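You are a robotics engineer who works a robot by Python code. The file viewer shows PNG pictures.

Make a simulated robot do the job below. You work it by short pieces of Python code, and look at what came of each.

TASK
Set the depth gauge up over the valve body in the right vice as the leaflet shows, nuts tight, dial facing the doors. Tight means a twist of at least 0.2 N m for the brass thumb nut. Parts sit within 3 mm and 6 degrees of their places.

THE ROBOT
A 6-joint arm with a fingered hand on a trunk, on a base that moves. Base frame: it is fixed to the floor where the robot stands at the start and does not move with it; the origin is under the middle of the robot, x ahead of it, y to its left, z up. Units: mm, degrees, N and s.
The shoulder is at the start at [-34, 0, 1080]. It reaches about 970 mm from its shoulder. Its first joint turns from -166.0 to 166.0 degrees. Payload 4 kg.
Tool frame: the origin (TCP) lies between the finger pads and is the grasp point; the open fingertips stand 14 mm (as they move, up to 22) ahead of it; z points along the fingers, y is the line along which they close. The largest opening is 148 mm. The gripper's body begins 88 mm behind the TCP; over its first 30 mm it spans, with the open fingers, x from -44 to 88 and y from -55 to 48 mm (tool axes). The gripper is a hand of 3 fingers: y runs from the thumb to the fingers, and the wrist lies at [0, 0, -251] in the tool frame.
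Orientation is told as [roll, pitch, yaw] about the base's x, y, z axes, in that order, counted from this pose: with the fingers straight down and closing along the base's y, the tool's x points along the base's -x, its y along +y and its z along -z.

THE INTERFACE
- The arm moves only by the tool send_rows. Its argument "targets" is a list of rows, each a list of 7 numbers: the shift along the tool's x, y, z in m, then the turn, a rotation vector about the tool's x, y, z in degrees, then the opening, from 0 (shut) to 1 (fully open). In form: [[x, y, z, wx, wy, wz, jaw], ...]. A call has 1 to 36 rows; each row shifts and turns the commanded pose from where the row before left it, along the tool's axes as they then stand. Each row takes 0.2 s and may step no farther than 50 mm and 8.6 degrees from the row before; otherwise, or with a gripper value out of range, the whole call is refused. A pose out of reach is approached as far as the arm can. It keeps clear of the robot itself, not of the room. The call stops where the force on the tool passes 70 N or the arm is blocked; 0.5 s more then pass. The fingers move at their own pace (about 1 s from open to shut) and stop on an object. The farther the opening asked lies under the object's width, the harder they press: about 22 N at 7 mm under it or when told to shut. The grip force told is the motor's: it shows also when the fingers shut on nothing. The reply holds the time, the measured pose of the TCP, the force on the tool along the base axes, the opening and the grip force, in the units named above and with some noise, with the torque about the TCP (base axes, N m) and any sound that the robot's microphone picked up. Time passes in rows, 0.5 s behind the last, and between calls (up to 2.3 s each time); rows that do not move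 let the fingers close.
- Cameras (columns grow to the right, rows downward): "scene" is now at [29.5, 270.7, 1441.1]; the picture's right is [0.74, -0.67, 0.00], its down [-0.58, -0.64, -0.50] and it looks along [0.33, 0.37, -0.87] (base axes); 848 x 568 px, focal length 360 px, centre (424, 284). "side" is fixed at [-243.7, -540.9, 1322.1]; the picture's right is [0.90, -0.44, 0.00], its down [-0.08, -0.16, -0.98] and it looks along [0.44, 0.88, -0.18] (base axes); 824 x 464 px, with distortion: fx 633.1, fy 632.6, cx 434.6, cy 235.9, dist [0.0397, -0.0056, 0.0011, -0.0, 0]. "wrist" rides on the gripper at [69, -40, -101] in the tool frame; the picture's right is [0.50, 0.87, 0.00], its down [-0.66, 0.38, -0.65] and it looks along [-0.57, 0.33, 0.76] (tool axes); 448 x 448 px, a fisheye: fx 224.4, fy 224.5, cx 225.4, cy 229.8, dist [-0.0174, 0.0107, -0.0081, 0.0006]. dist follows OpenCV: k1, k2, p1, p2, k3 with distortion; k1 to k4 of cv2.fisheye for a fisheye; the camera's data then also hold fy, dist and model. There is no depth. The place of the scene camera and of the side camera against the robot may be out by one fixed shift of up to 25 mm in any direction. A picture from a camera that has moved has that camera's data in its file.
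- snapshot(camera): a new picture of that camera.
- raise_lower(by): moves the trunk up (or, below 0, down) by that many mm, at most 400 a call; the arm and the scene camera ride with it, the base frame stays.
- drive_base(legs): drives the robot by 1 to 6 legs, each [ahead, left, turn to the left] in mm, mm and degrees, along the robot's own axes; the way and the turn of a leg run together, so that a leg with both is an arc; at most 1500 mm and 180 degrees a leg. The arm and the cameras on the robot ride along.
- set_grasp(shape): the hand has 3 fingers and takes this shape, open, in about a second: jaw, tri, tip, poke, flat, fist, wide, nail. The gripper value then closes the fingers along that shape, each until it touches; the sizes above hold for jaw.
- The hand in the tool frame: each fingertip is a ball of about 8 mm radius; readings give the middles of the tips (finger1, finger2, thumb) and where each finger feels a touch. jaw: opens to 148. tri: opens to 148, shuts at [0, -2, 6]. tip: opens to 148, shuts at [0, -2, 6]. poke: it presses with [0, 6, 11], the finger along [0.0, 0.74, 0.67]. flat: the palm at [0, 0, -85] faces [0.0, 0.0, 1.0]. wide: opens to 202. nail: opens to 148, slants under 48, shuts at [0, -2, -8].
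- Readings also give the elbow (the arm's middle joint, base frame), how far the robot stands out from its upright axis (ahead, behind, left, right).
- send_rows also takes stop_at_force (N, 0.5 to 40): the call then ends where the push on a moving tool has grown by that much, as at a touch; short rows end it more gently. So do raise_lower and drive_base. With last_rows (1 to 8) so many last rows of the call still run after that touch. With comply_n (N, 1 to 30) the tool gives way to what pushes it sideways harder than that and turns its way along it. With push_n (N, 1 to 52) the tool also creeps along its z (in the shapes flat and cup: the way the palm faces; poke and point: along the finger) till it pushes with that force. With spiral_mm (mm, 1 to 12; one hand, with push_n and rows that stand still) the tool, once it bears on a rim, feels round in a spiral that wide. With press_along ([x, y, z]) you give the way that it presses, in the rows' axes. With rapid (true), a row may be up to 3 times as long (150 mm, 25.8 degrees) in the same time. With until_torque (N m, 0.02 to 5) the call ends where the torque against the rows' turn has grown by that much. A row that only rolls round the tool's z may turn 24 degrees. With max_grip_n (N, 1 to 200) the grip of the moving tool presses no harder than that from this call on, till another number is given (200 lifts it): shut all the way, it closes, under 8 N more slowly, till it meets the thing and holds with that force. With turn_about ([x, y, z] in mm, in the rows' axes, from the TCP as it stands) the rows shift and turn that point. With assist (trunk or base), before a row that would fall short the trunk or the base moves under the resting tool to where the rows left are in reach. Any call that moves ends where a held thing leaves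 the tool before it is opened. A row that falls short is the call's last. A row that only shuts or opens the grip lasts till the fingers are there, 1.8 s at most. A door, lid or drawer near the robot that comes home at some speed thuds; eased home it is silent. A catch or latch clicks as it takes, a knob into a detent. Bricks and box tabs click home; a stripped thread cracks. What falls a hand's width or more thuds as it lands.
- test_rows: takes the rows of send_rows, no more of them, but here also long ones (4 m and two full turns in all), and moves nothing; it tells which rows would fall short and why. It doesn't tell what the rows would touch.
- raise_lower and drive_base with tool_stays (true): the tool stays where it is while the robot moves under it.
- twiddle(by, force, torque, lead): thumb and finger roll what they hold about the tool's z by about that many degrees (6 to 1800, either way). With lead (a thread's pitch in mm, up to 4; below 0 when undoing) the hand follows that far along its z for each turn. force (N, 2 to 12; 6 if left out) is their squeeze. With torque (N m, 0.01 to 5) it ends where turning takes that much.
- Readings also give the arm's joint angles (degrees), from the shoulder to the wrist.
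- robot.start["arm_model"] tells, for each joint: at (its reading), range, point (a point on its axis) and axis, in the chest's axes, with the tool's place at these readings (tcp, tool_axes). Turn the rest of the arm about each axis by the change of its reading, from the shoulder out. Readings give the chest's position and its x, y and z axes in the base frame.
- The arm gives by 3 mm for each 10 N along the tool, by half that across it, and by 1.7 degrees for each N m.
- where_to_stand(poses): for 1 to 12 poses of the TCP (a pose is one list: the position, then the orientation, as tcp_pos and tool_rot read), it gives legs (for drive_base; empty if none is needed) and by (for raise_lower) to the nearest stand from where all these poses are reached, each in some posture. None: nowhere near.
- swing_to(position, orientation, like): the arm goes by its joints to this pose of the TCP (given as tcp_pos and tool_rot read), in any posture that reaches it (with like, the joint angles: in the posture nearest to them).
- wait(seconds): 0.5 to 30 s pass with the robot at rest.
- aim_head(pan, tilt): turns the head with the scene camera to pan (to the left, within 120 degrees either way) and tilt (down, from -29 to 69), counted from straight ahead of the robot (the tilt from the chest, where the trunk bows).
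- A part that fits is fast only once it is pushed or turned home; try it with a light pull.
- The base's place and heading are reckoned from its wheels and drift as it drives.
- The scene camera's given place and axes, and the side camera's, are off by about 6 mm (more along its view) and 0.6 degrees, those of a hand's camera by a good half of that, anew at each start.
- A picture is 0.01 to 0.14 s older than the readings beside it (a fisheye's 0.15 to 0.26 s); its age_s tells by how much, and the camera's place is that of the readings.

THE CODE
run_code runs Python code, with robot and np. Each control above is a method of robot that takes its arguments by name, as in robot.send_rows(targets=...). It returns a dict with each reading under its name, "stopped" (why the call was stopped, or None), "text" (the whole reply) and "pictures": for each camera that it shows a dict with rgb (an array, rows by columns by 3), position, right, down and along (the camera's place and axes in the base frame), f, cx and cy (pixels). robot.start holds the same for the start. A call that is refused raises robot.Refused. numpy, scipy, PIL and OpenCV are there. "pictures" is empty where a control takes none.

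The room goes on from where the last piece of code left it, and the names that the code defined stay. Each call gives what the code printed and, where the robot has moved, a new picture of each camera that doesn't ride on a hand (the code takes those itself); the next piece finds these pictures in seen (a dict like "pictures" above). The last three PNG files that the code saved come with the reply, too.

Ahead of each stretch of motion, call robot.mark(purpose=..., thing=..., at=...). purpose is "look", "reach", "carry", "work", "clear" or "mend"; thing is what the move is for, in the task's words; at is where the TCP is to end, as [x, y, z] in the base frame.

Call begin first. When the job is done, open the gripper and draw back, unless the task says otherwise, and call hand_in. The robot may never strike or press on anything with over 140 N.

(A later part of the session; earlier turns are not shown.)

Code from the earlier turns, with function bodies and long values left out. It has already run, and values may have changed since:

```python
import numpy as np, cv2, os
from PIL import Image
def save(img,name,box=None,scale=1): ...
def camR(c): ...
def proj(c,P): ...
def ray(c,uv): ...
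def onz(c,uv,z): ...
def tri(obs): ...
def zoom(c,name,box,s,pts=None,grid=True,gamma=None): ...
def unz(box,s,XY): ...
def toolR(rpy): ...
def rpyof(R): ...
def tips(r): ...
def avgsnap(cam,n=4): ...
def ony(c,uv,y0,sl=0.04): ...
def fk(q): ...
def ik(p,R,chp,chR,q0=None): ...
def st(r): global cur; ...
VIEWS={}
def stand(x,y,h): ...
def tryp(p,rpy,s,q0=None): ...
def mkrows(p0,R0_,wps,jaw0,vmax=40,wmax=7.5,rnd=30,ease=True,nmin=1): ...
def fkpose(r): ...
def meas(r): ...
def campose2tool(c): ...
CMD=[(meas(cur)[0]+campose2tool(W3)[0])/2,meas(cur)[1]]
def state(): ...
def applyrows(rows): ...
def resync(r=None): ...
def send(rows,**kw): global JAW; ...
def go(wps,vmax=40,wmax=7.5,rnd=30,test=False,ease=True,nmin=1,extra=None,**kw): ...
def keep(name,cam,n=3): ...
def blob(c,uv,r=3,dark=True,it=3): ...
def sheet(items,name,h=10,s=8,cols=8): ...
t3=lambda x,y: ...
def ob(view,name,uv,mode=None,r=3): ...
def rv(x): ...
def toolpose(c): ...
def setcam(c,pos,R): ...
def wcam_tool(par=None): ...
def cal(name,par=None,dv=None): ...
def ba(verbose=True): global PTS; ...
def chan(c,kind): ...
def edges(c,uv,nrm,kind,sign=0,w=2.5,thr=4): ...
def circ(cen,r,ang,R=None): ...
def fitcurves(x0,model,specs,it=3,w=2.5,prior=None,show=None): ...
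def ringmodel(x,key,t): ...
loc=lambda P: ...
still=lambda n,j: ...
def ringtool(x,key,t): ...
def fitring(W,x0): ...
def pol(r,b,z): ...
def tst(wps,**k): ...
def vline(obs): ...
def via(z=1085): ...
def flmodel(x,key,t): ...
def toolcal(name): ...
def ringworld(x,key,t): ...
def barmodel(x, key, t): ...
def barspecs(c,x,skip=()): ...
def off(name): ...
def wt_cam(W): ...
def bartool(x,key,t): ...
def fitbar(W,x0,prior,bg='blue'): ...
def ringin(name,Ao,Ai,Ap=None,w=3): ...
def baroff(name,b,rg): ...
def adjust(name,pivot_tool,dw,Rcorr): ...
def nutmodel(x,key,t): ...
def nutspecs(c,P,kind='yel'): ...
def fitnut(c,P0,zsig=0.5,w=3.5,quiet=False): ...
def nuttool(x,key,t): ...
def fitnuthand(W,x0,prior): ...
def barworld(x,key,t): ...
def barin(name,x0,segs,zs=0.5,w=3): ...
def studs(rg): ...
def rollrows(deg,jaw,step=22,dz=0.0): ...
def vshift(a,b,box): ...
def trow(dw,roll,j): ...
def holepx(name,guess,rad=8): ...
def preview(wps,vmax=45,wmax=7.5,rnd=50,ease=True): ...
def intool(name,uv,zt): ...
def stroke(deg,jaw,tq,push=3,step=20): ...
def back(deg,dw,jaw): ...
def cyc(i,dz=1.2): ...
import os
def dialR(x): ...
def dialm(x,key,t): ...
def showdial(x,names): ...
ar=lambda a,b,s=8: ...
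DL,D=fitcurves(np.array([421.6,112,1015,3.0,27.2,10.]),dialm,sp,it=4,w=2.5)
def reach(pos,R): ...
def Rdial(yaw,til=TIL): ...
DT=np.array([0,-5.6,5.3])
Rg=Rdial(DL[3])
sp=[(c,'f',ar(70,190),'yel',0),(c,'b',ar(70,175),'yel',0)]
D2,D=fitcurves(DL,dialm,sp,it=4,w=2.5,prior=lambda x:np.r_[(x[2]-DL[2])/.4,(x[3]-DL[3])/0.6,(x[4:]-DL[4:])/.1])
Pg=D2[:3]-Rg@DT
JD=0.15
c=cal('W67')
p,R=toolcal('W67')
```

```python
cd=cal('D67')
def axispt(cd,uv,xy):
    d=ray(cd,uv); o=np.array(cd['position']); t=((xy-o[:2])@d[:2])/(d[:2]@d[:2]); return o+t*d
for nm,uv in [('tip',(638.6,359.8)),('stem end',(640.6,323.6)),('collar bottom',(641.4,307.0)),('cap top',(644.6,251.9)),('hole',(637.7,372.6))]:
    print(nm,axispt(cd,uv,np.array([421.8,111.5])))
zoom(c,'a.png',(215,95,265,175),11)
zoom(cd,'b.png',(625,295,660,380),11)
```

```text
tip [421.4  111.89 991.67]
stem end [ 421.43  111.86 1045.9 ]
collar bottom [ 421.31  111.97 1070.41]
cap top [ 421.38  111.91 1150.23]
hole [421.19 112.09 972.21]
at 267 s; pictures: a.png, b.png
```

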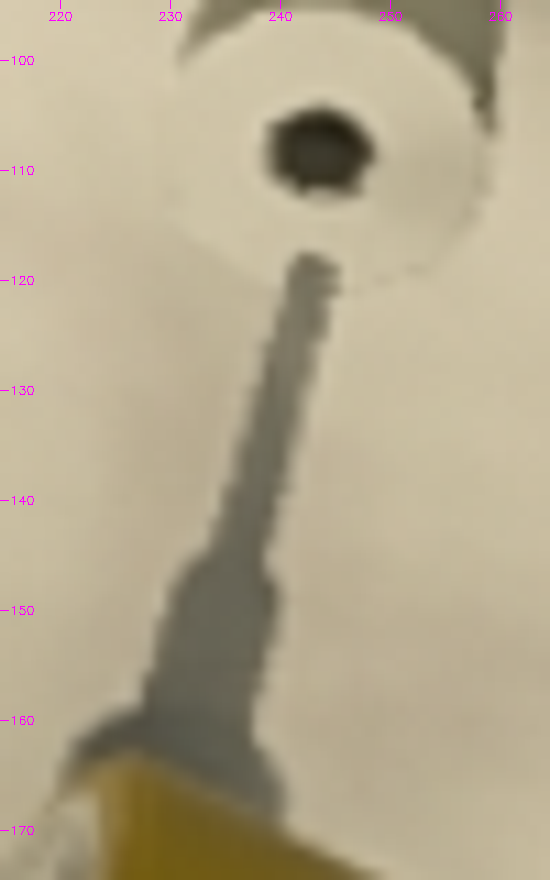

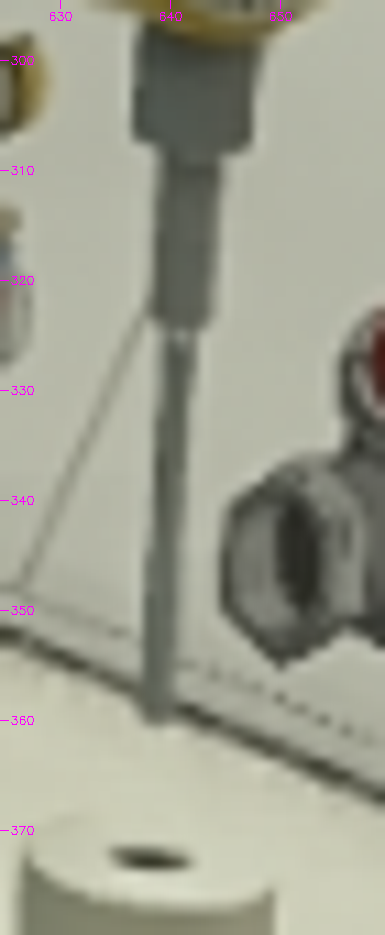

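```python
def gR(x): return rv([x[3],x[4],0])@rv([0,0,x[5]])
def gaugem(x,key,t):
    t=np.asarray(t,float); R=gR(x); k=key[0]
    if k in 'fb':
        a=np.radians(t); s={'f':-1,'b':1}[k]
        return x[:3]+np.stack([27.06*np.cos(a),0*a+s*9.93,27.06*np.sin(a)],1)@R.T
    # cylinder silhouette: ('c',radius,side,campos), t = height along the axis
    q=x[:3]+t[:,None]*R[:,2]; n=np.cross(R[:,2],q-key[3]); n/=np.linalg.norm(n,axis=1)[:,None]
    return q+key[2]*key[1]*n
def stemspec(c,pl=ar(-117,-76,3),sm=ar(-65,-50,2.5),cp=None,kind='g'):
    o=np.array(c['position']); sp=[]
    for s in(-1,1):
        if pl is not None: sp.append((c,('c',2.0,s,o),pl,kind,0))
        if sm is not None: sp.append((c,('c',4.0,s,o),sm,kind,0))
        if cp is not None: sp.append((c,('c',4.0,s,o),cp,'yel',0))
    return sp
x0=np.array([421.5,111.3,1113.8,0,0,2.5])
sp=[(c,('f',),ar(80,190),'yel',0),(c,('b',),ar(75,170),'yel',0)]+stemspec(c,cp=ar(28,33,1))+stemspec(cd,pl=ar(-112,-74,3))+[(cd,('b',),ar(110,230),'yel',0)]
G67,D=fitcurves(x0,gaugem,sp,it=5,w=2.0)
p,R=toolcal('W67'); GT=(R.T@(G67[:3]-p),R.T@gR(G67)); print('centre in tool',GT[0],'tip',GT[0]-122*GT[1][:,2])
def gpts(c,x): 
    o=np.array(c['position'])
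    return np.vstack([proj(c,gaugem(x,(k,),ar(0,360,15))) for k in 'fb']+[proj(c,gaugem(x,('c',r_,s,o),t)) for s in(-1,1) for r_,t in[(2,ar(-122,-68,6)),(4,ar(-68,-44,4)),(4,ar(27,37,3))]])
zoom(c,'a.png',(170,95,280,285),5.5,pts=gpts(c,G67))
zoom(cd,'b.png',(615,245,670,370),8,pts=gpts(cd,G67))
```

```text
fit [ 420.75  110.06 1114.29    2.19   -1.55    5.11] +- [0.21 0.1  0.16 0.08 0.17 0.18] ['14:0.15', '12:0.20', '14:0.11', '6:0.09', '4:0.49', '14:0.10', '6:0.20', '5:0.11', '13:0.09', '6:0.00', '13:0.10', '6:0.15', '15:0.10']
centre in tool [ 0.93 -7.34  4.64] tip [ 35.28  -3.17 121.62]
at 267 s; pictures: a.png, b.png
```

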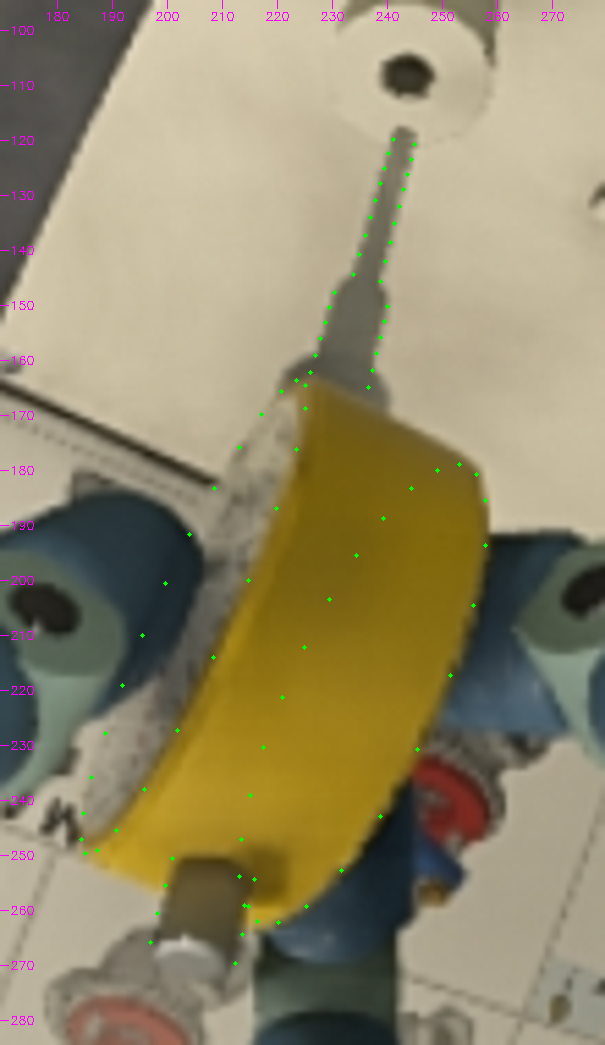

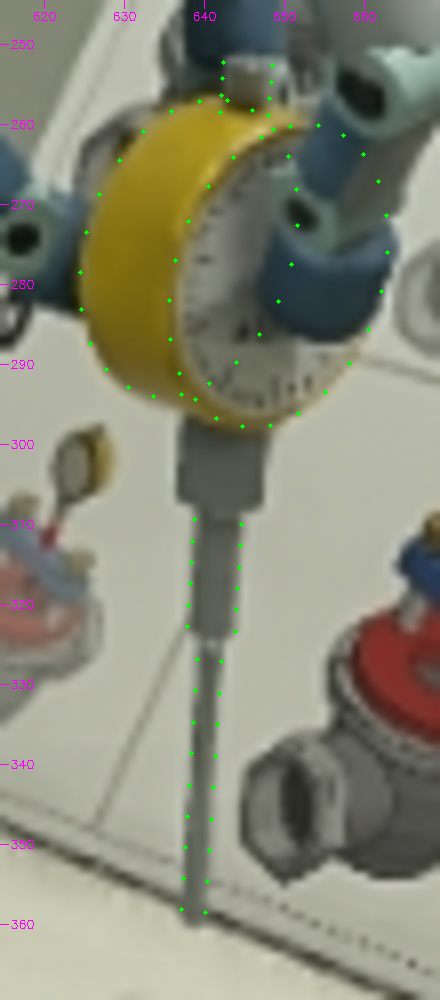

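```python
cs=cal('S46'); cd=cal('D46')
zoom(cs,'a.png',(120,160,520,520),2.6)
zoom(cal('D63'),'b.png',(0,160,460,464),2.4)
```

```text
at 267 s; pictures: a.png, b.png
```

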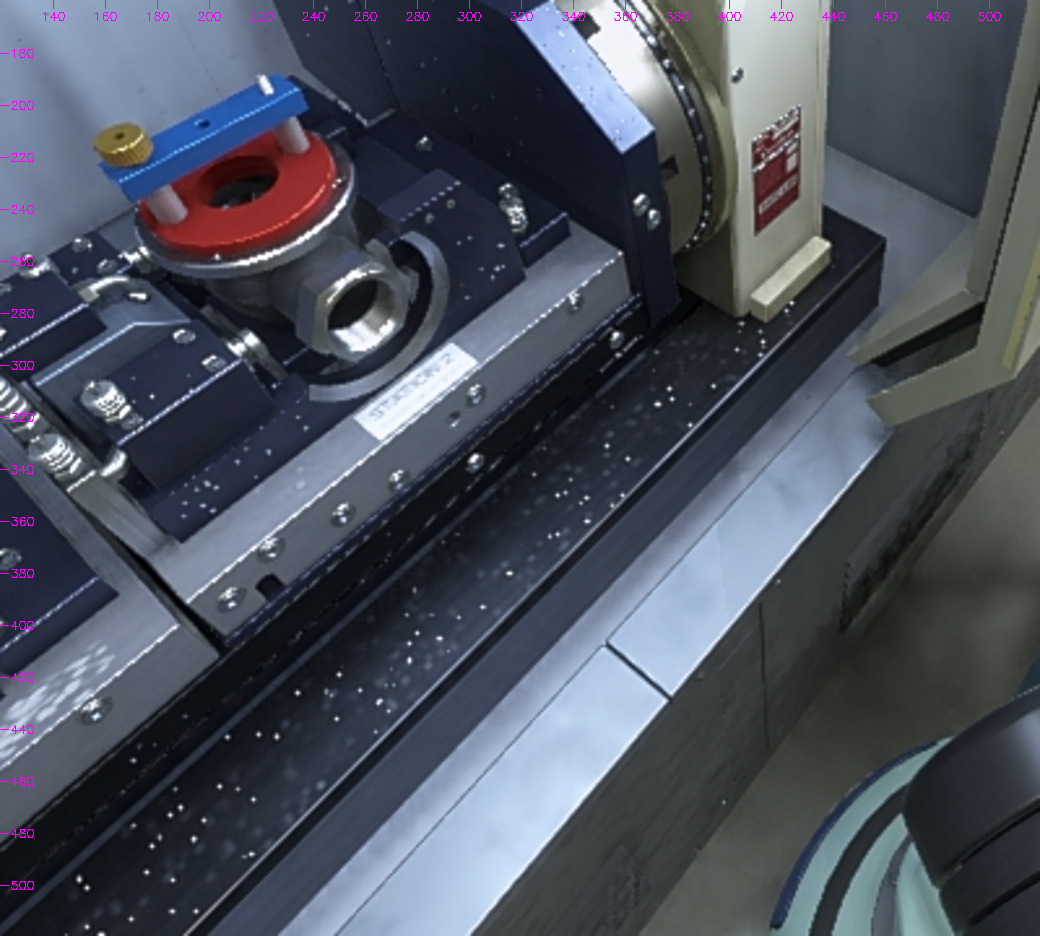

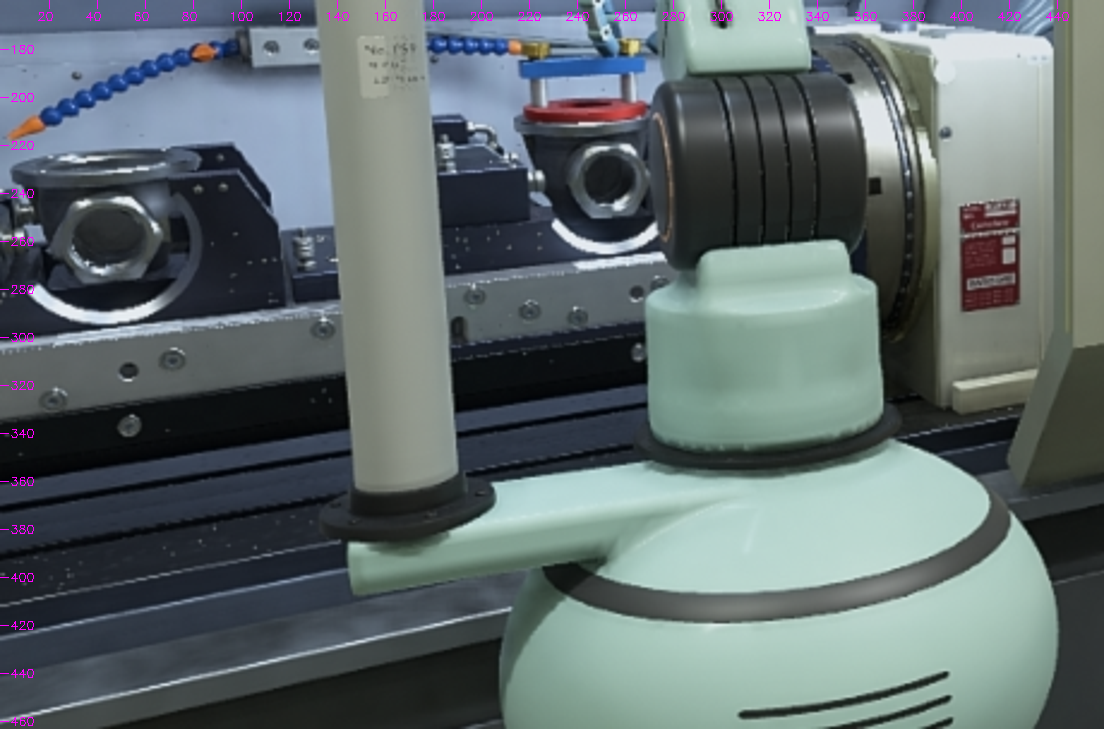

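```python
cd=cal('D63')
print('bolt',tri([(cs,(223.5,370)),(cd,(197.5,282.7))]))
print('foot of rotary',tri([(cs,(413,282)),(cd,(397.5,331))]))
print('door corner',tri([(cs,(463,322)),(cd,(425,361.5))]))
HOLE=np.array([13.0,995.3,1186.8])
def toolfor(center,Rg_):
    """tool pose that puts the gauge at this centre and orientation"""
    R=Rg_@GT[1].T; return np.array(center)-R@GT[0],R
Pv,Rv=toolfor(HOLE+[0,0,122+12],rv([0,0,31]))
print(Pv,rpyof(Rv))
wps=[((385,250,1135),Rdial(-12,12)),(pol(300,10,1105),Rdial(-30,0)),(pol(262,32,1092),Rdial(-38,0)),(pol(285,58,1125),Rdial(-24,0)),(pol(380,78,1225),Rdial(0,6)),((40,885,1322),Rdial(20,14)),(Pv,Rv)]
print(tst(wps,vmax=38,wmax=7,rnd=60))
pv=preview(wps,vmax=38,wmax=7,rnd=60)
tipT=GT[0]-122*GT[1][:,2]
for q in pv:
    t=q[:3]+toolR(q[3:6])@tipT; print(q[:6].round(0),'tip',t.round(0),'r',np.hypot(*(t[:2]-[18.8,381.9])).round(0))
```

```text
bolt (array([-109.17,  857.68,  991.39]), [array([ 0.3, -0.2]), array([-0.3, -0. ])])
foot of rotary (array([345.53, 848.01, 819.2 ]), [array([-0.6,  0.5]), array([ 0.8, -0.4])])
door corner (array([342.75, 678.31, 800.69]), [array([-0.6,  0.5]), array([ 0.8, -0.4])])
[   9.06 1001.69 1325.26] [ -2.04 -16.36  29.05]
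(30, 'every row is in reach')
[ 417.  129. 1121.    0.  -17.    1.] tip [420. 126. 995.] r 476.0
[ 410.  156. 1124.    0.  -16.   -2.] tip [410. 154. 998.] r 453.0
[ 400.  192. 1129.    0.  -15.   -6.] tip [ 397.  190. 1002.] r 424.0
[ 390.  228. 1131.    0.  -13.  -10.] tip [ 383.  227. 1005.] r 396.0
[ 379.  264. 1130.    0.  -11.  -13.] tip [ 367.  263. 1004.] r 368.0
[ 367.  299. 1127.    0.   -9.  -17.] tip [ 350.  301. 1001.] r 341.0
[ 354.  333. 1121.    0.   -6.  -20.] tip [333. 339. 996.] r 317.0
[ 341.  368. 1115.    0.   -4.  -24.] tip [316. 377. 991.] r 297.0
[ 327.  402. 1110.    0.   -2.  -27.] tip [298. 414. 987.] r 281.0
[ 309.  434. 1104.    0.    0.  -31.] tip [277. 450. 983.] r 267.0
[ 288.  464. 1100.    0.    0.  -33.] tip [257. 481. 978.] r 258.0
[ 264.  493. 1097.    0.    0.  -36.] tip [234. 511. 975.] r 251.0
[ 242.  522. 1098.    0.    0.  -37.] tip [212. 541. 976.] r 250.0
[ 220.  551. 1104.    0.    0.  -33.] tip [189. 568. 982.] r 252.0
[ 200.  581. 1113.    0.    0.  -29.] tip [167. 596. 992.] r 260.0
[ 180.  610. 1126.    0.    0.  -25.] tip [ 147.  622. 1004.] r 273.0
[ 163.  639. 1142.    0.   -1.  -20.] tip [ 131.  648. 1020.] r 288.0
[ 147.  666. 1162.    0.   -2.  -15.] tip [ 117.  672. 1039.] r 306.0
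[ 132.  693. 1183.    0.   -3.  -10.] tip [ 104.  696. 1059.] r 325.0
[ 117.  721. 1203.    0.   -5.   -5.] tip [  92.  720. 1079.] r 346.0
[ 103.  748. 1224.    0.   -6.   -0.] tip [  80.  745. 1100.] r 369.0
[  89.  777. 1245.    0.   -8.    4.] tip [  70.  773. 1120.] r 394.0
[  76.  805. 1265.    0.   -9.    8.] tip [  61.  801. 1139.] r 421.0
[  63.  834. 1286.    0.  -11.   12.] tip [  52.  829. 1160.] r 448.0
[  50.  863. 1304.    0.  -13.   17.] tip [  44.  859. 1178.] r 477.0
[  39.  895. 1316.   -0.  -14.   21.] tip [  36.  890. 1190.] r 509.0
[  28.  929. 1323.   -1.  -15.   23.] tip [  28.  924. 1196.] r 542.0
[  19.  965. 1324.   -1.  -16.   26.] tip [  20.  959. 1198.] r 578.0
[  12.  991. 1325.   -2.  -16.   28.] tip [  15.  985. 1198.] r 603.0
[   9. 1002. 1325.   -2.  -16.   29.] tip [  13.  995. 1199.] r 613.0
at 267 s; pictures: scene, side
```

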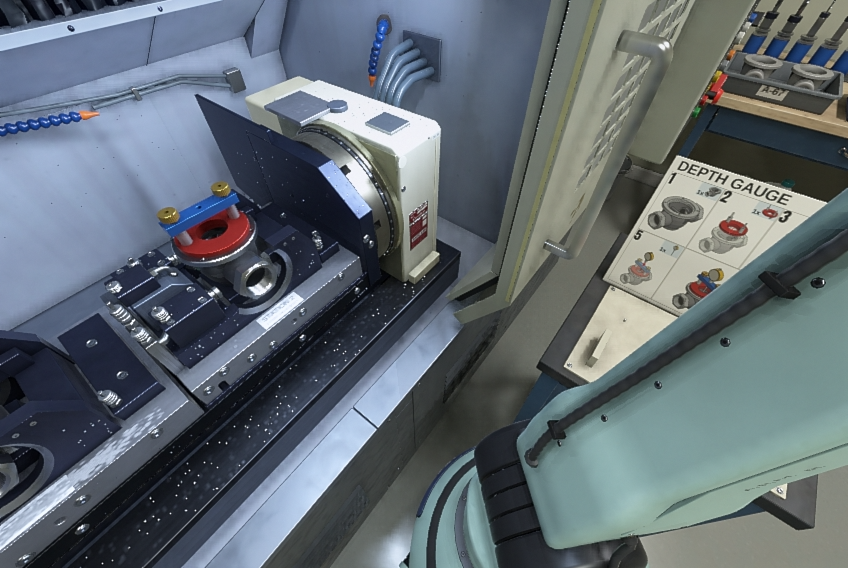

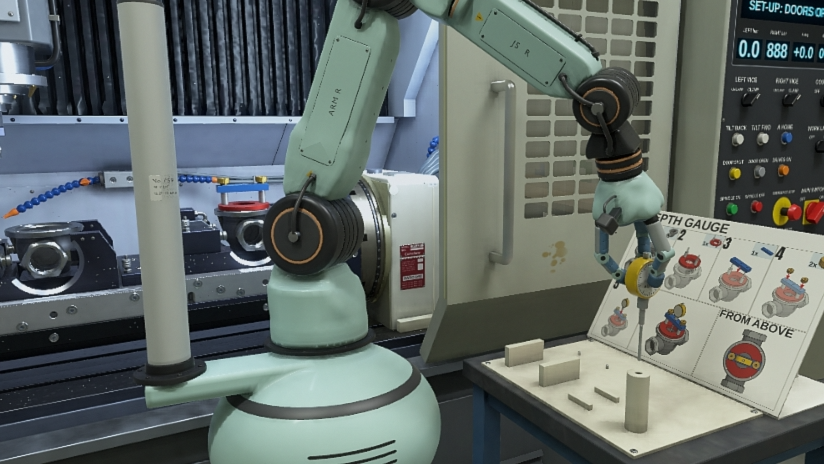

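```python
ims=[]
for n in ['S0','S1','S2','S3']:
    cc=VIEWS[n]; print(n,np.round(cc['position']),np.round(cc['along'],2))
    im=cc['rgb'].astype(np.uint8).copy()
    try:
        cc=cal(n)
        for P in [(-50,950,1640),(-50,950,1560),(13,995,1187),(0,700,1600)]:
            uv=proj(cc,np.array([P],float))[0]
            if np.dot(np.array(P)-cc['position'],cc['along'])>0: cv2.circle(im,(int(uv[0]),int(uv[1])),5,(0,255,0),-1)
    except Exception as e: print(e)
    ims.append(im)
Image.fromarray(np.vstack([np.hstack(ims[:2]),np.hstack(ims[2:])])).save('a.png')
print(proj(cd,np.array([(-50,950,1640),(-50,950,1560),(0,700,1600),(0,700,1560.)])))
```

```text
S0 [  30.  271. 1441.] [ 0.33  0.37 -0.87]
S1 [  23.  271. 1530.] [ 0.33  0.37 -0.87]
S2 [  36.  142. 1546.] [ 0.45 -0.45 -0.77]
S3 [-117.  427. 1546.] [ 0.48  0.42 -0.77]
[[200.36 -29.02]
 [203.31  11.13]
 [245.81 -31.15]
 [247.22  -7.59]]
at 267 s; pictures: a.png
```

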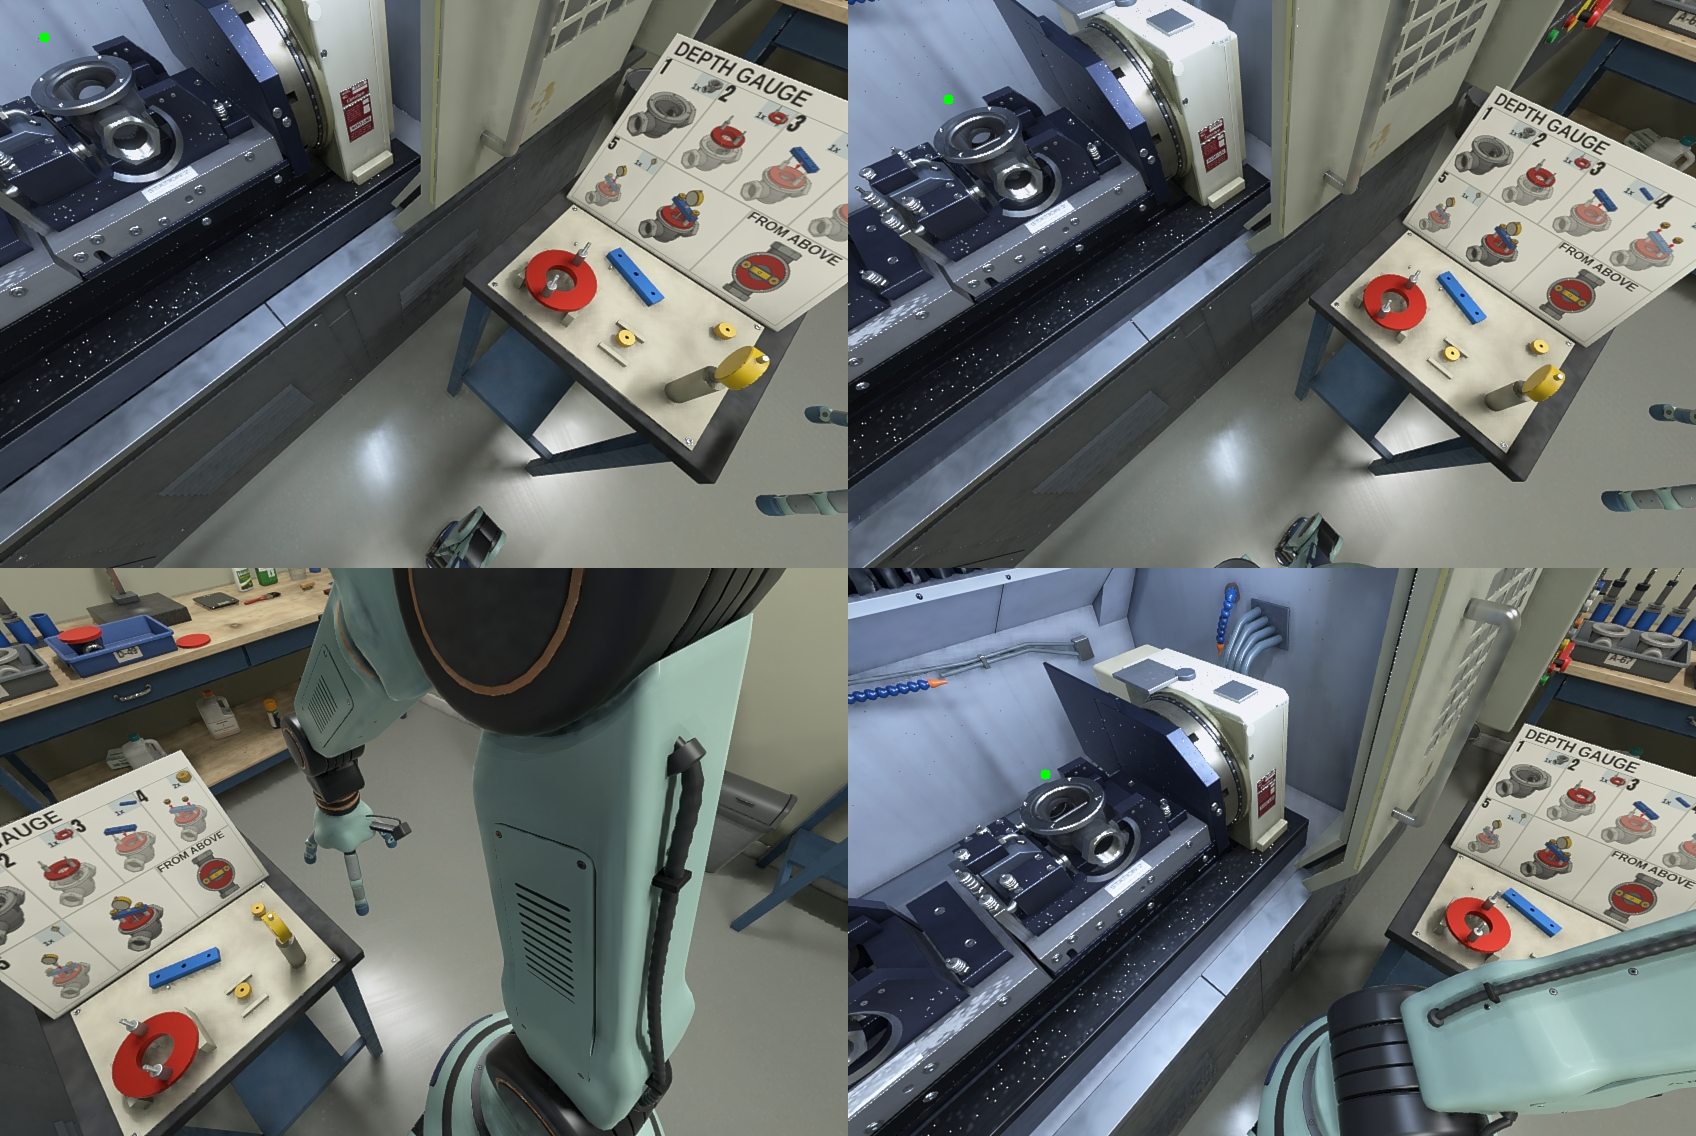

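```python
robot.mark(purpose='carry',thing='dial gauge',at=[float(v) for v in Pv])
r=go(wps,vmax=38,wmax=7,rnd=60,extra=still(3,JD))
keep('W68','wrist'); keep('D68','side',n=6); keep('S68','scene',n=6); c=cal('W68'); p,R=toolcal('W68'); cd=cal('D68'); cs=cal('S68')
print(off('W68'),rpyof(R))
def gstate(p,R,GT):
    Rw=R@GT[1]; z=Rw[:,2]; ax=np.cross([0,0,1],z); tl=np.degrees(np.arcsin(np.linalg.norm(ax)))*ax/max(np.linalg.norm(ax),1e-9)
    Ry=rv(tl).T@Rw; return np.r_[p+R@GT[0],tl[:2],np.degrees(np.arctan2(Ry[1,0],Ry[0,0]))]
x0=gstate(p,R,GT); print(x0)
zoom(c,'a.png',(170,60,310,285),4.8,pts=np.vstack([gpts(c,x0),proj(c,HOLE[None])]))
zoom(cd,'b.png',(200,90,290,215),8,pts=np.vstack([gpts(cd,x0),proj(cd,HOLE[None])]))
zoom(cs,'c.png',(120,80,260,250),6,pts=np.vstack([gpts(cs,x0),proj(cs,HOLE[None])]))
```

```text
clock: 274.9 | stopped: None | tcp_pos: [6.8, 1001.5, 1322.6] | tool_rot: [-1.8, -16.2, 28.8] | force: [-0.1, -0.1, -1.8] | ft_torque: [-0.01, 0.01, 0.01] | width: 25.5 | gripper_force: 9.6 | fingertips: [[13.2, 8.0, 3.6], [-12.6, 8.7, 4.1], [0.6, -21.5, 6.5]] | joint angles: [-12.0, 43.0, 0.0, 21.2, -17.4, 107.2, -26.4]
   mean force : [0.13, -0.1, -1.33]
   touch : [[13.1, 3.2, 4.1], [-13.1, 4.7, 4.2], [-0.3, -16.9, 5.6]]
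   joints allow a turn about the tool's z of : [200.0, -140.0]
   cmd [   9.06 1001.69 1325.26] [ -2.04 -16.36  29.05] meas-cmd [-2.26 -0.19 -2.66]
[-1.87  0.94 -2.25] [ -1.8  -16.21  28.82]
[  11.09  996.24 1318.52    0.13    0.24   30.84]
at 275 s; pictures: scene, side, a.png, b.png, c.png
```

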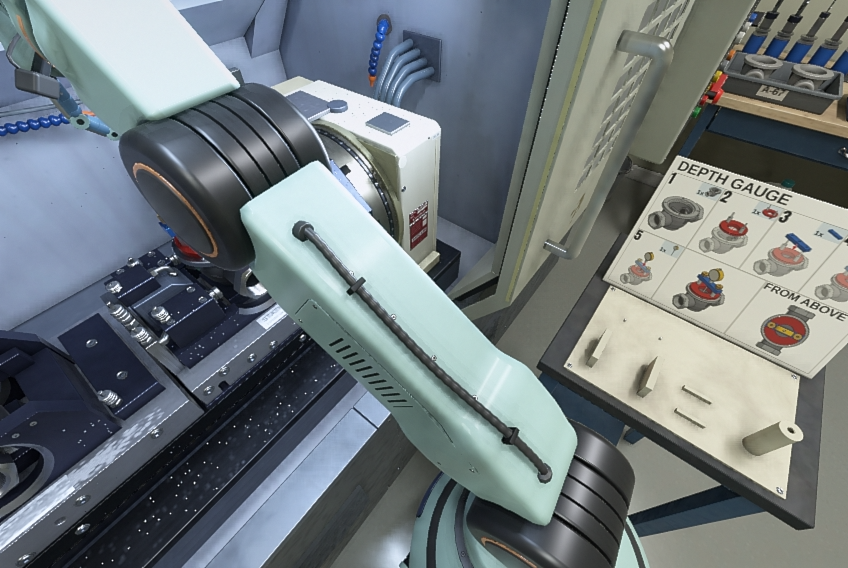

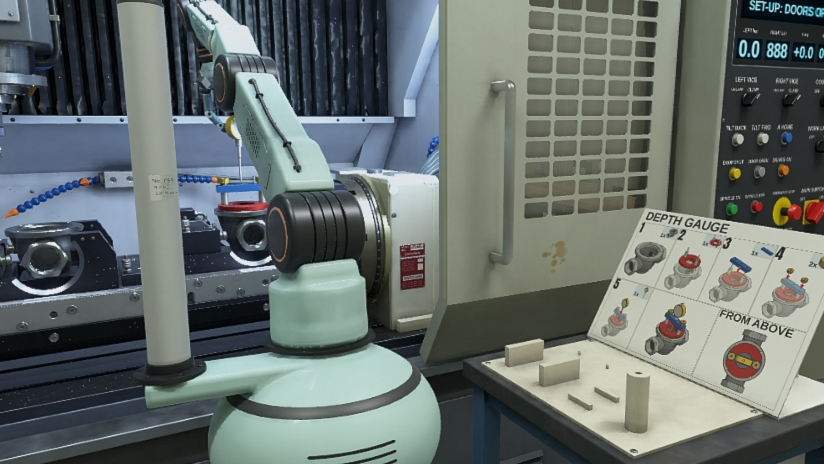

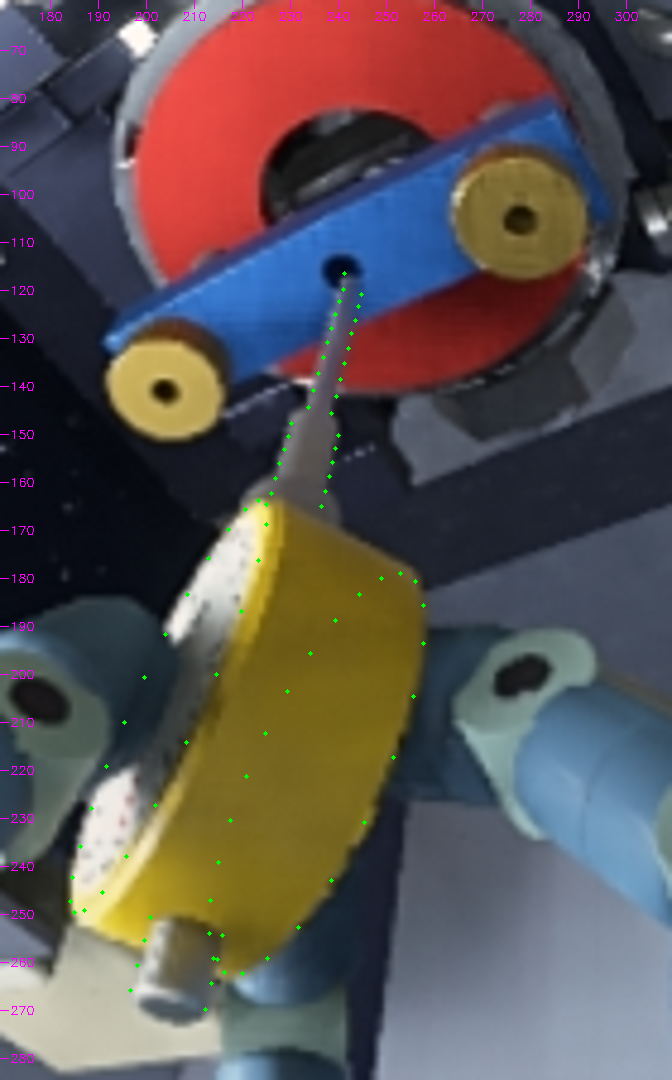

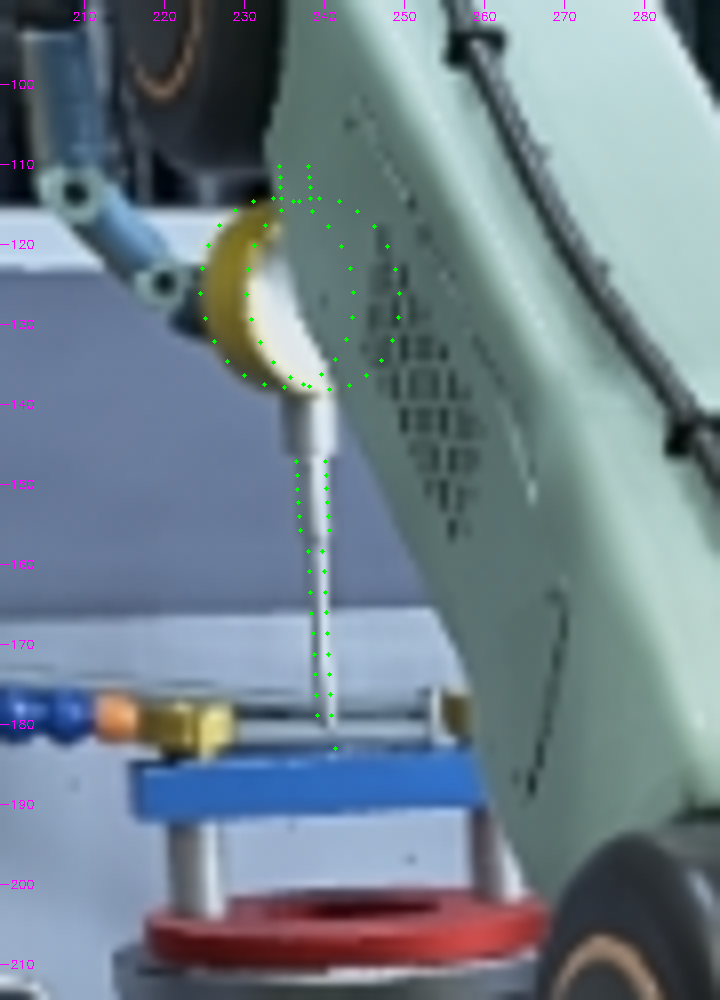

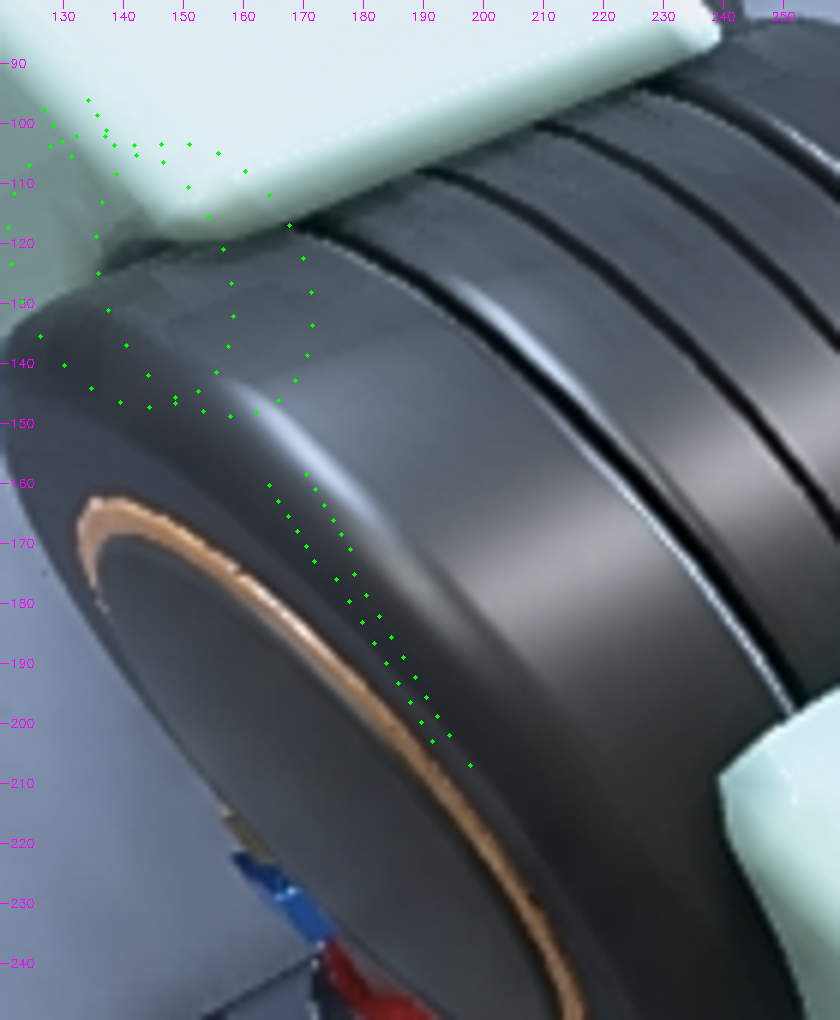

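```python
bx,pp=barin('W68',np.array([13.5,995,1186.8,1.5]),[('y+',np.r_[np.linspace(-0.4,-0.15,5),np.linspace(0.15,0.4,5)],'blue'),('y-',np.r_[np.linspace(-0.45,-0.2,4),np.linspace(0.2,0.45,4)],'blue'),('x-',np.linspace(-0.9,0.9,8),'blue'),('h2',ar(20,200,15),'b')],w=2.5,zs=0.3)
hA=holepx('W68',(277.7,105.5),5); hB=holepx('W68',(203.7,141),5)
for z in (1202.8,1203.5,1204.5):
    PA=onz(c,hA,z);PB=onz(c,hB,z); print(z,PA,PB,np.linalg.norm(PA-PB),(PA+PB)/2,np.degrees(np.arctan2(*(PB-PA)[[1,0]])))
sp=[(c,('f',),np.r_[ar(80,120),ar(165,190)],'yel',0),(c,('b',),ar(75,170),'yel',0)]+stemspec(c,pl=ar(-112,-76,3),cp=ar(28,33,1),kind='blue')[:0]+stemspec(c,pl=ar(-112,-76,3),cp=ar(28,33,1),kind='rg')
G68,D=fitcurves(x0,gaugem,sp,it=5,w=1.8,prior=lambda x:np.r_[(x[:3]-x0[:3])/0.5,(x[3:]-x0[3:])/0.6])
print('tip',G68[:3]-122*gR(G68)[:,2],'tip prior',x0[:3]-122*gR(x0)[:,2])
zoom(c,'a.png',(215,95,265,175),11,pts=np.vstack([pp,gpts(c,G68)]))
zoom(cd,'b.png',(225,135,255,195),16)
print(axispt(cd,(240.6,180.3),np.array([12,996])),axispt(cd,(238.3,146.2),np.array([12,996])))
```

```text
fit [  13.23  994.71 1187.23    1.37] +- [0.13 0.2  0.51 0.22] ['9:0.21', '6:0.07', '8:0.16', '8:0.25']
1202.8 [ -28.51  994.02 1202.8 ] [  57.12  996.53 1202.8 ] 85.66731035131359 [  14.3   995.27 1202.8 ] 1.6791261604386183
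1203.5 [ -28.62  993.76 1203.5 ] [  56.71  996.26 1203.5 ] 85.36497418993355 [  14.05  995.01 1203.5 ] 1.6791261604385994
1204.5 [ -28.77  993.4  1204.5 ] [  56.13  995.89 1204.5 ] 84.93306538796207 [  13.68  994.64 1204.5 ] 1.6791261604386045
fit [   9.58  994.83 1319.14   -0.31    0.16   31.36] +- [0.4  0.44 0.3  0.46 0.43 0.21] ['8:0.70', '12:0.15', '11:0.30', '5:0.39', '11:0.40', '5:0.22']
tip [   9.24  994.17 1197.14] tip prior [  10.58  996.52 1196.53]
[  11.61  996.06 1193.18] [  11.01  996.15 1272.59]
at 275 s; pictures: a.png, b.png
```

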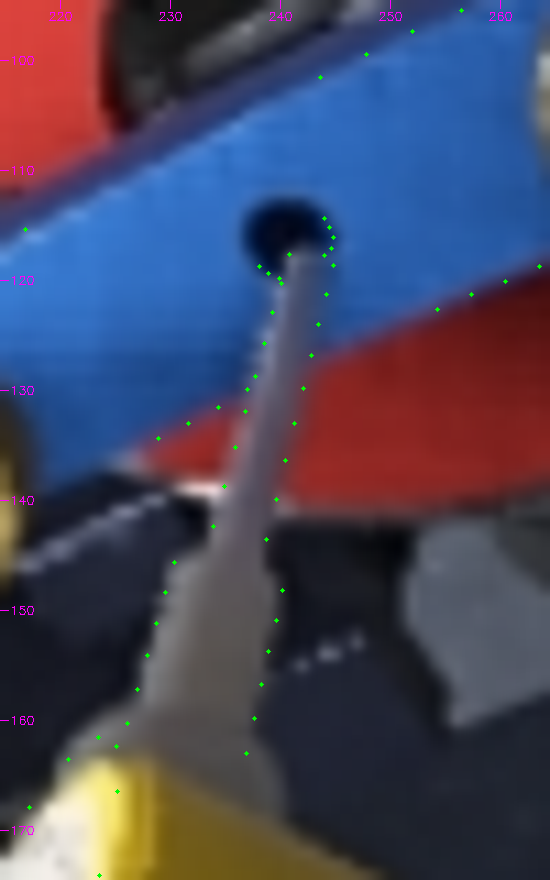

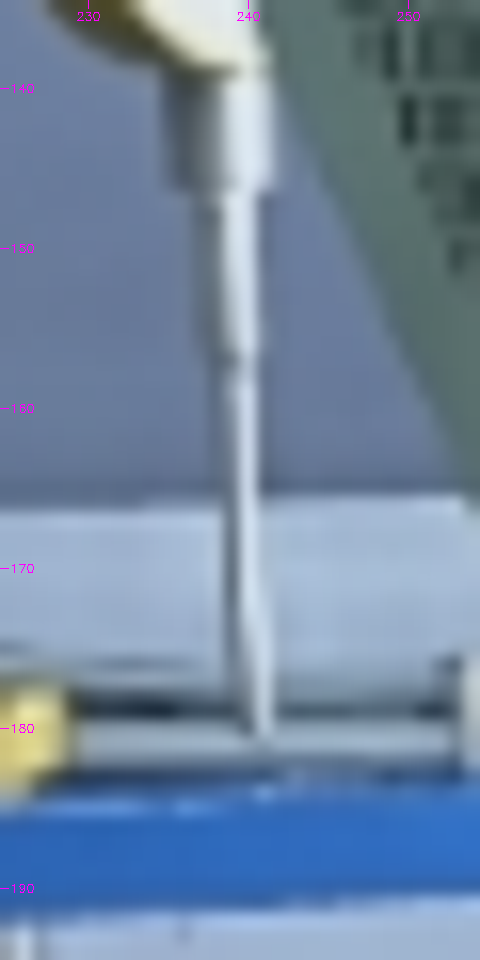

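```python
print('hole from px',[onz(c,(240.6,116.1),z) for z in (1186.0,1186.8,1188)])
print('cam',c['position'])
tipw=x0[:3]-122*gR(x0)[:,2]
print('side px: tip',proj(cd,tipw[None]),'hole',proj(cd,np.array([[13.8,995.1,1186.8]])))
for nm,P in [('nutA',(-28.6,993.8,1197)),('nutB',(56.8,996.3,1197)),('postL',(-28.6,993.8,1155)),('postR',(56.8,996.3,1155))]: print(nm,proj(cd,np.array([P])))
# column profiles in the side picture
im=VIEWS['D68']['rgb'].astype(float); im3=VIEWS['D64']['rgb'].astype(float)
np.set_printoptions(linewidth=200)
print('cols',np.arange(234,246))
for r0,r1 in [(140,145),(148,155),(158,164),(167,174),(175,180)]: print(r0,im[r0:r1,234:246].mean((0,2)).round(0))
print('cols',np.arange(217,232)); print(im3[194:200,217:232].mean((0,2)).round(0))
print('cols',np.arange(254,269)); print(im3[192:198,254:269].mean((0,2)).round(0))
```

```text
hole from px [array([  13.72,  995.08, 1186.  ]), array([  13.45,  994.81, 1186.8 ]), array([  13.05,  994.4 , 1188.  ])]
cam [ -58.79  921.59 1401.15]
side px: tip [[240.03 178.88]] hole [[241.79 183.01]]
nutA [[222.62 179.44]]
nutB [[260.22 177.92]]
postL [[223.76 197.45]]
postR [[261.14 195.46]]
cols [234 235 236 237 238 239 240 241 242 243 244 245]
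140 [133.  97.  80.  96. 135. 210. 231. 203. 136. 115. 109. 107.]
148 [128. 127. 127. 111. 121. 202. 216. 128. 126. 129. 129. 129.]
158 [126. 126. 127. 126. 112. 145. 211. 123. 123. 126. 127. 127.]
167 [184. 186. 188. 189. 188. 120. 217. 196. 187. 187. 189. 188.]
175 [123. 125. 132. 137. 140. 116. 148. 206. 150. 148. 150. 149.]
cols [217 218 219 220 221 222 223 224 225 226 227 228 229 230 231]
[163. 166. 169. 154.  96.  90.  98. 117. 167. 214. 167. 170. 182. 181. 180.]
cols [254 255 256 257 258 259 260 261 262 263 264 265 266 267 268]
[184. 182. 183. 183. 138.  79.  84. 109. 148. 207. 192. 172. 180. 180. 180.]
at 275 s; pictures: none, as the robot has not moved
```

```python
robot.mark(purpose='carry',thing='dial gauge',at=[12,1000,1290])
CMD0=state()
rows=[trow([2.0,-1.1,-1],0,JD),trow([1.0,-0.5,-2],0,JD)]+[trow([0,0,-3],0,JD) for i in range(4)]+[trow([0,0,-5],0,JD) for i in range(4)]+still(2,JD)
r=send(rows,stop_at_force=2)
if r['stopped']: CMD[1]=CMD0[1].copy()
keep('W69','wrist'); keep('D69','side',n=6); c=cal('W69'); p,R=toolcal('W69'); cd=cal('D69')
x0=gstate(p,R,GT); print(x0)
zoom(c,'a.png',(205,100,275,180),11,pts=np.vstack([gpts(c,x0),proj(c,circ([13.5,994.9,1186.8],4.4,ar(0,360,30)))]))
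zoom(cd,'b.png',(200,110,290,215),8)
```

```text
clock: 277.5 | stopped: None | tcp_pos: [10.8, 1000.3, 1289.3] | tool_rot: [-1.8, -16.2, 28.8] | force: [-0.7, 0.2, -1.5] | ft_torque: [-0.01, 0.01, 0.0] | width: 25.5 | gripper_force: 9.5 | fingertips: [[13.2, 8.0, 3.6], [-12.6, 8.7, 4.1], [0.6, -21.5, 6.5]] | joint angles: [-11.7, 35.8, 0.0, 40.8, -16.6, 95.2, -23.0]
   mean force : [0.63, 0.58, -1.51]
   touch : [[12.8, 1.6, 5.3], [-13.3, 3.6, 3.8], [0.0, -17.4, 5.6]]
   joints allow a turn about the tool's z of : [190.0, -150.0]
   cmd [  12.06 1000.09 1290.26] [ -2.04 -16.36  29.05] meas-cmd [-1.26  0.21 -0.96]
[  14.99  994.47 1284.76    0.15    0.27   30.8 ]
at 278 s; pictures: scene, side, a.png, b.png
```

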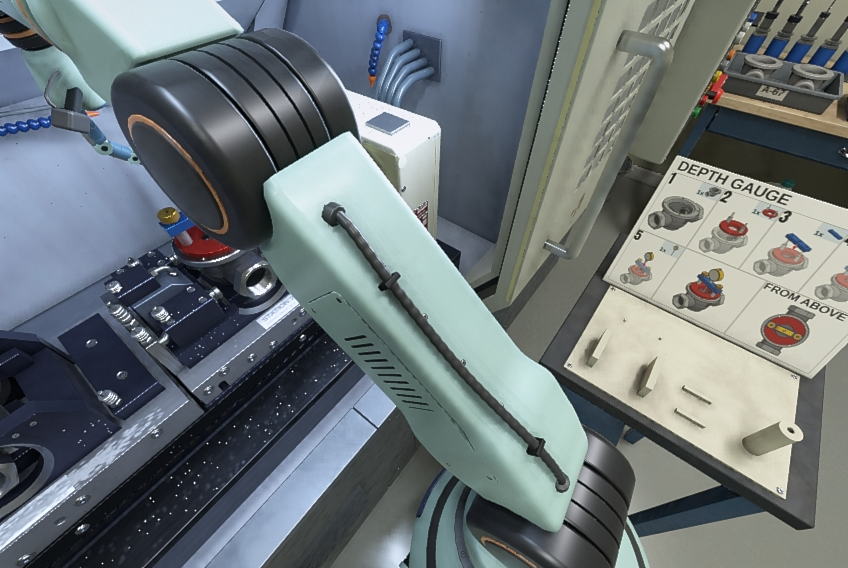

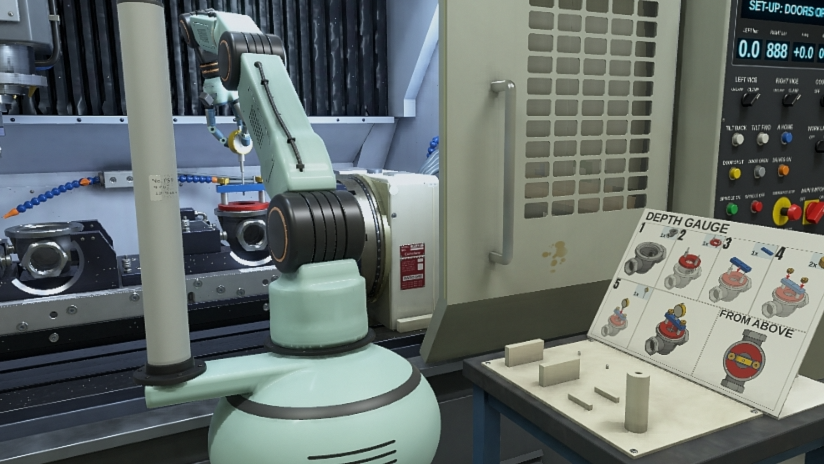

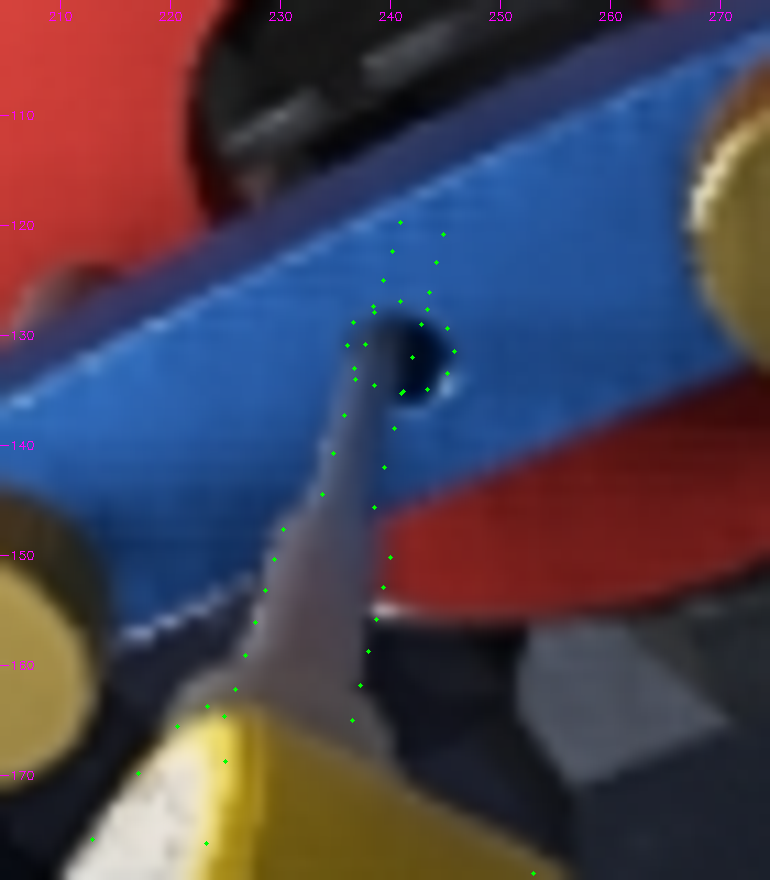

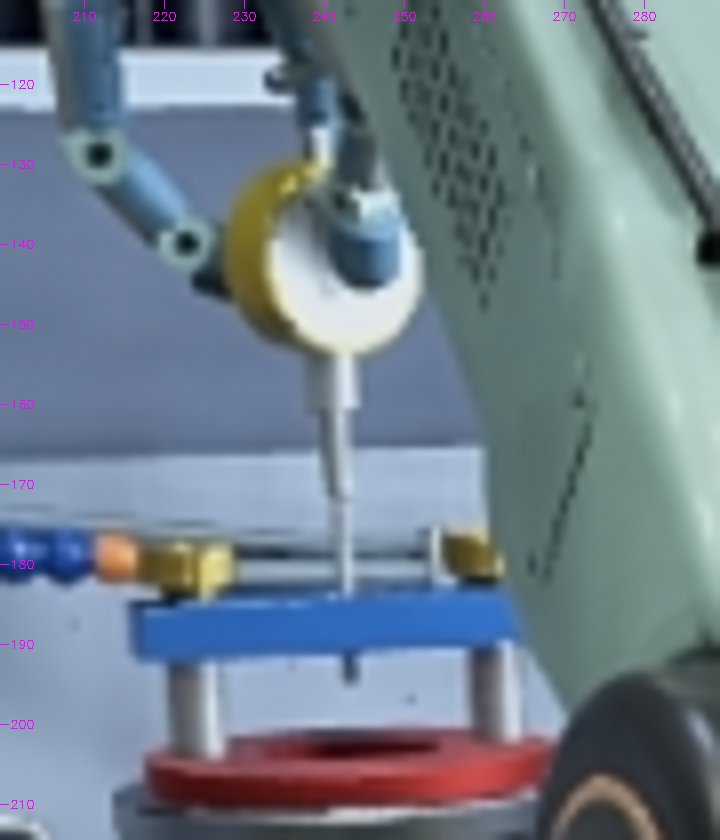

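```python
keep('W69b','wrist',n=10); keep('D69b','side',n=10)
c=cal('W69b'); cd=cal('D69b'); p,R=toolcal('W69b'); x0=gstate(p,R,GT)
ims=[]
for n in ['W67','W68','W69b']:
    zoom(VIEWS[n],'t.png',(215,110,260,180),11,gamma=0.8); ims.append(np.array(Image.open('t.png')))
Image.fromarray(np.hstack(ims)).save('a.png')
ims=[]
for n in ['W67','W68','W69b']:
    zoom(VIEWS[n],'t.png',(180,215,245,280),7.5,gamma=0.8); ims.append(np.array(Image.open('t.png')))
Image.fromarray(np.hstack(ims)).save('b.png'); os.remove('t.png')
im=VIEWS['D69b']['rgb'].astype(float)
print('cols',np.arange(236,248))
for r0,r1 in [(154,159),(162,165),(167,171),(173,177),(180,182),(192,194)]: print(r0,im[r0:r1,236:248].mean((0,2)).round(0), proj(cd,np.array([axispt(cd,(242,(r0+r1-1)/2),x0[:2])*[0,0,1]+[13.6,994.9,0]]))[0].round(2))
```

```text
cols [236 237 238 239 240 241 242 243 244 245 246 247]
154 [129. 123. 104.  97. 106. 138. 201. 226. 167. 127. 128. 128.] [240.13 156.02]
162 [123. 123. 124. 123.  94. 124. 195. 161. 123. 123. 123. 123.] [240.54 163.02]
167 [189. 190. 192. 194. 143. 109. 174. 206. 189. 188. 188. 188.] [240.87 168.52]
173 [170. 173. 177. 178. 177. 153. 151. 194. 182. 179. 179. 179.] [241.22 174.51]
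180 [162. 163. 162. 162. 163. 146. 137. 203. 172. 163. 166. 168.] [241.57 180.5 ]
192 [167. 181. 185. 187. 189. 192. 157.  78. 119. 187. 187. 186.] [242.27 192.48]
at 278 s; pictures: a.png, b.png
```

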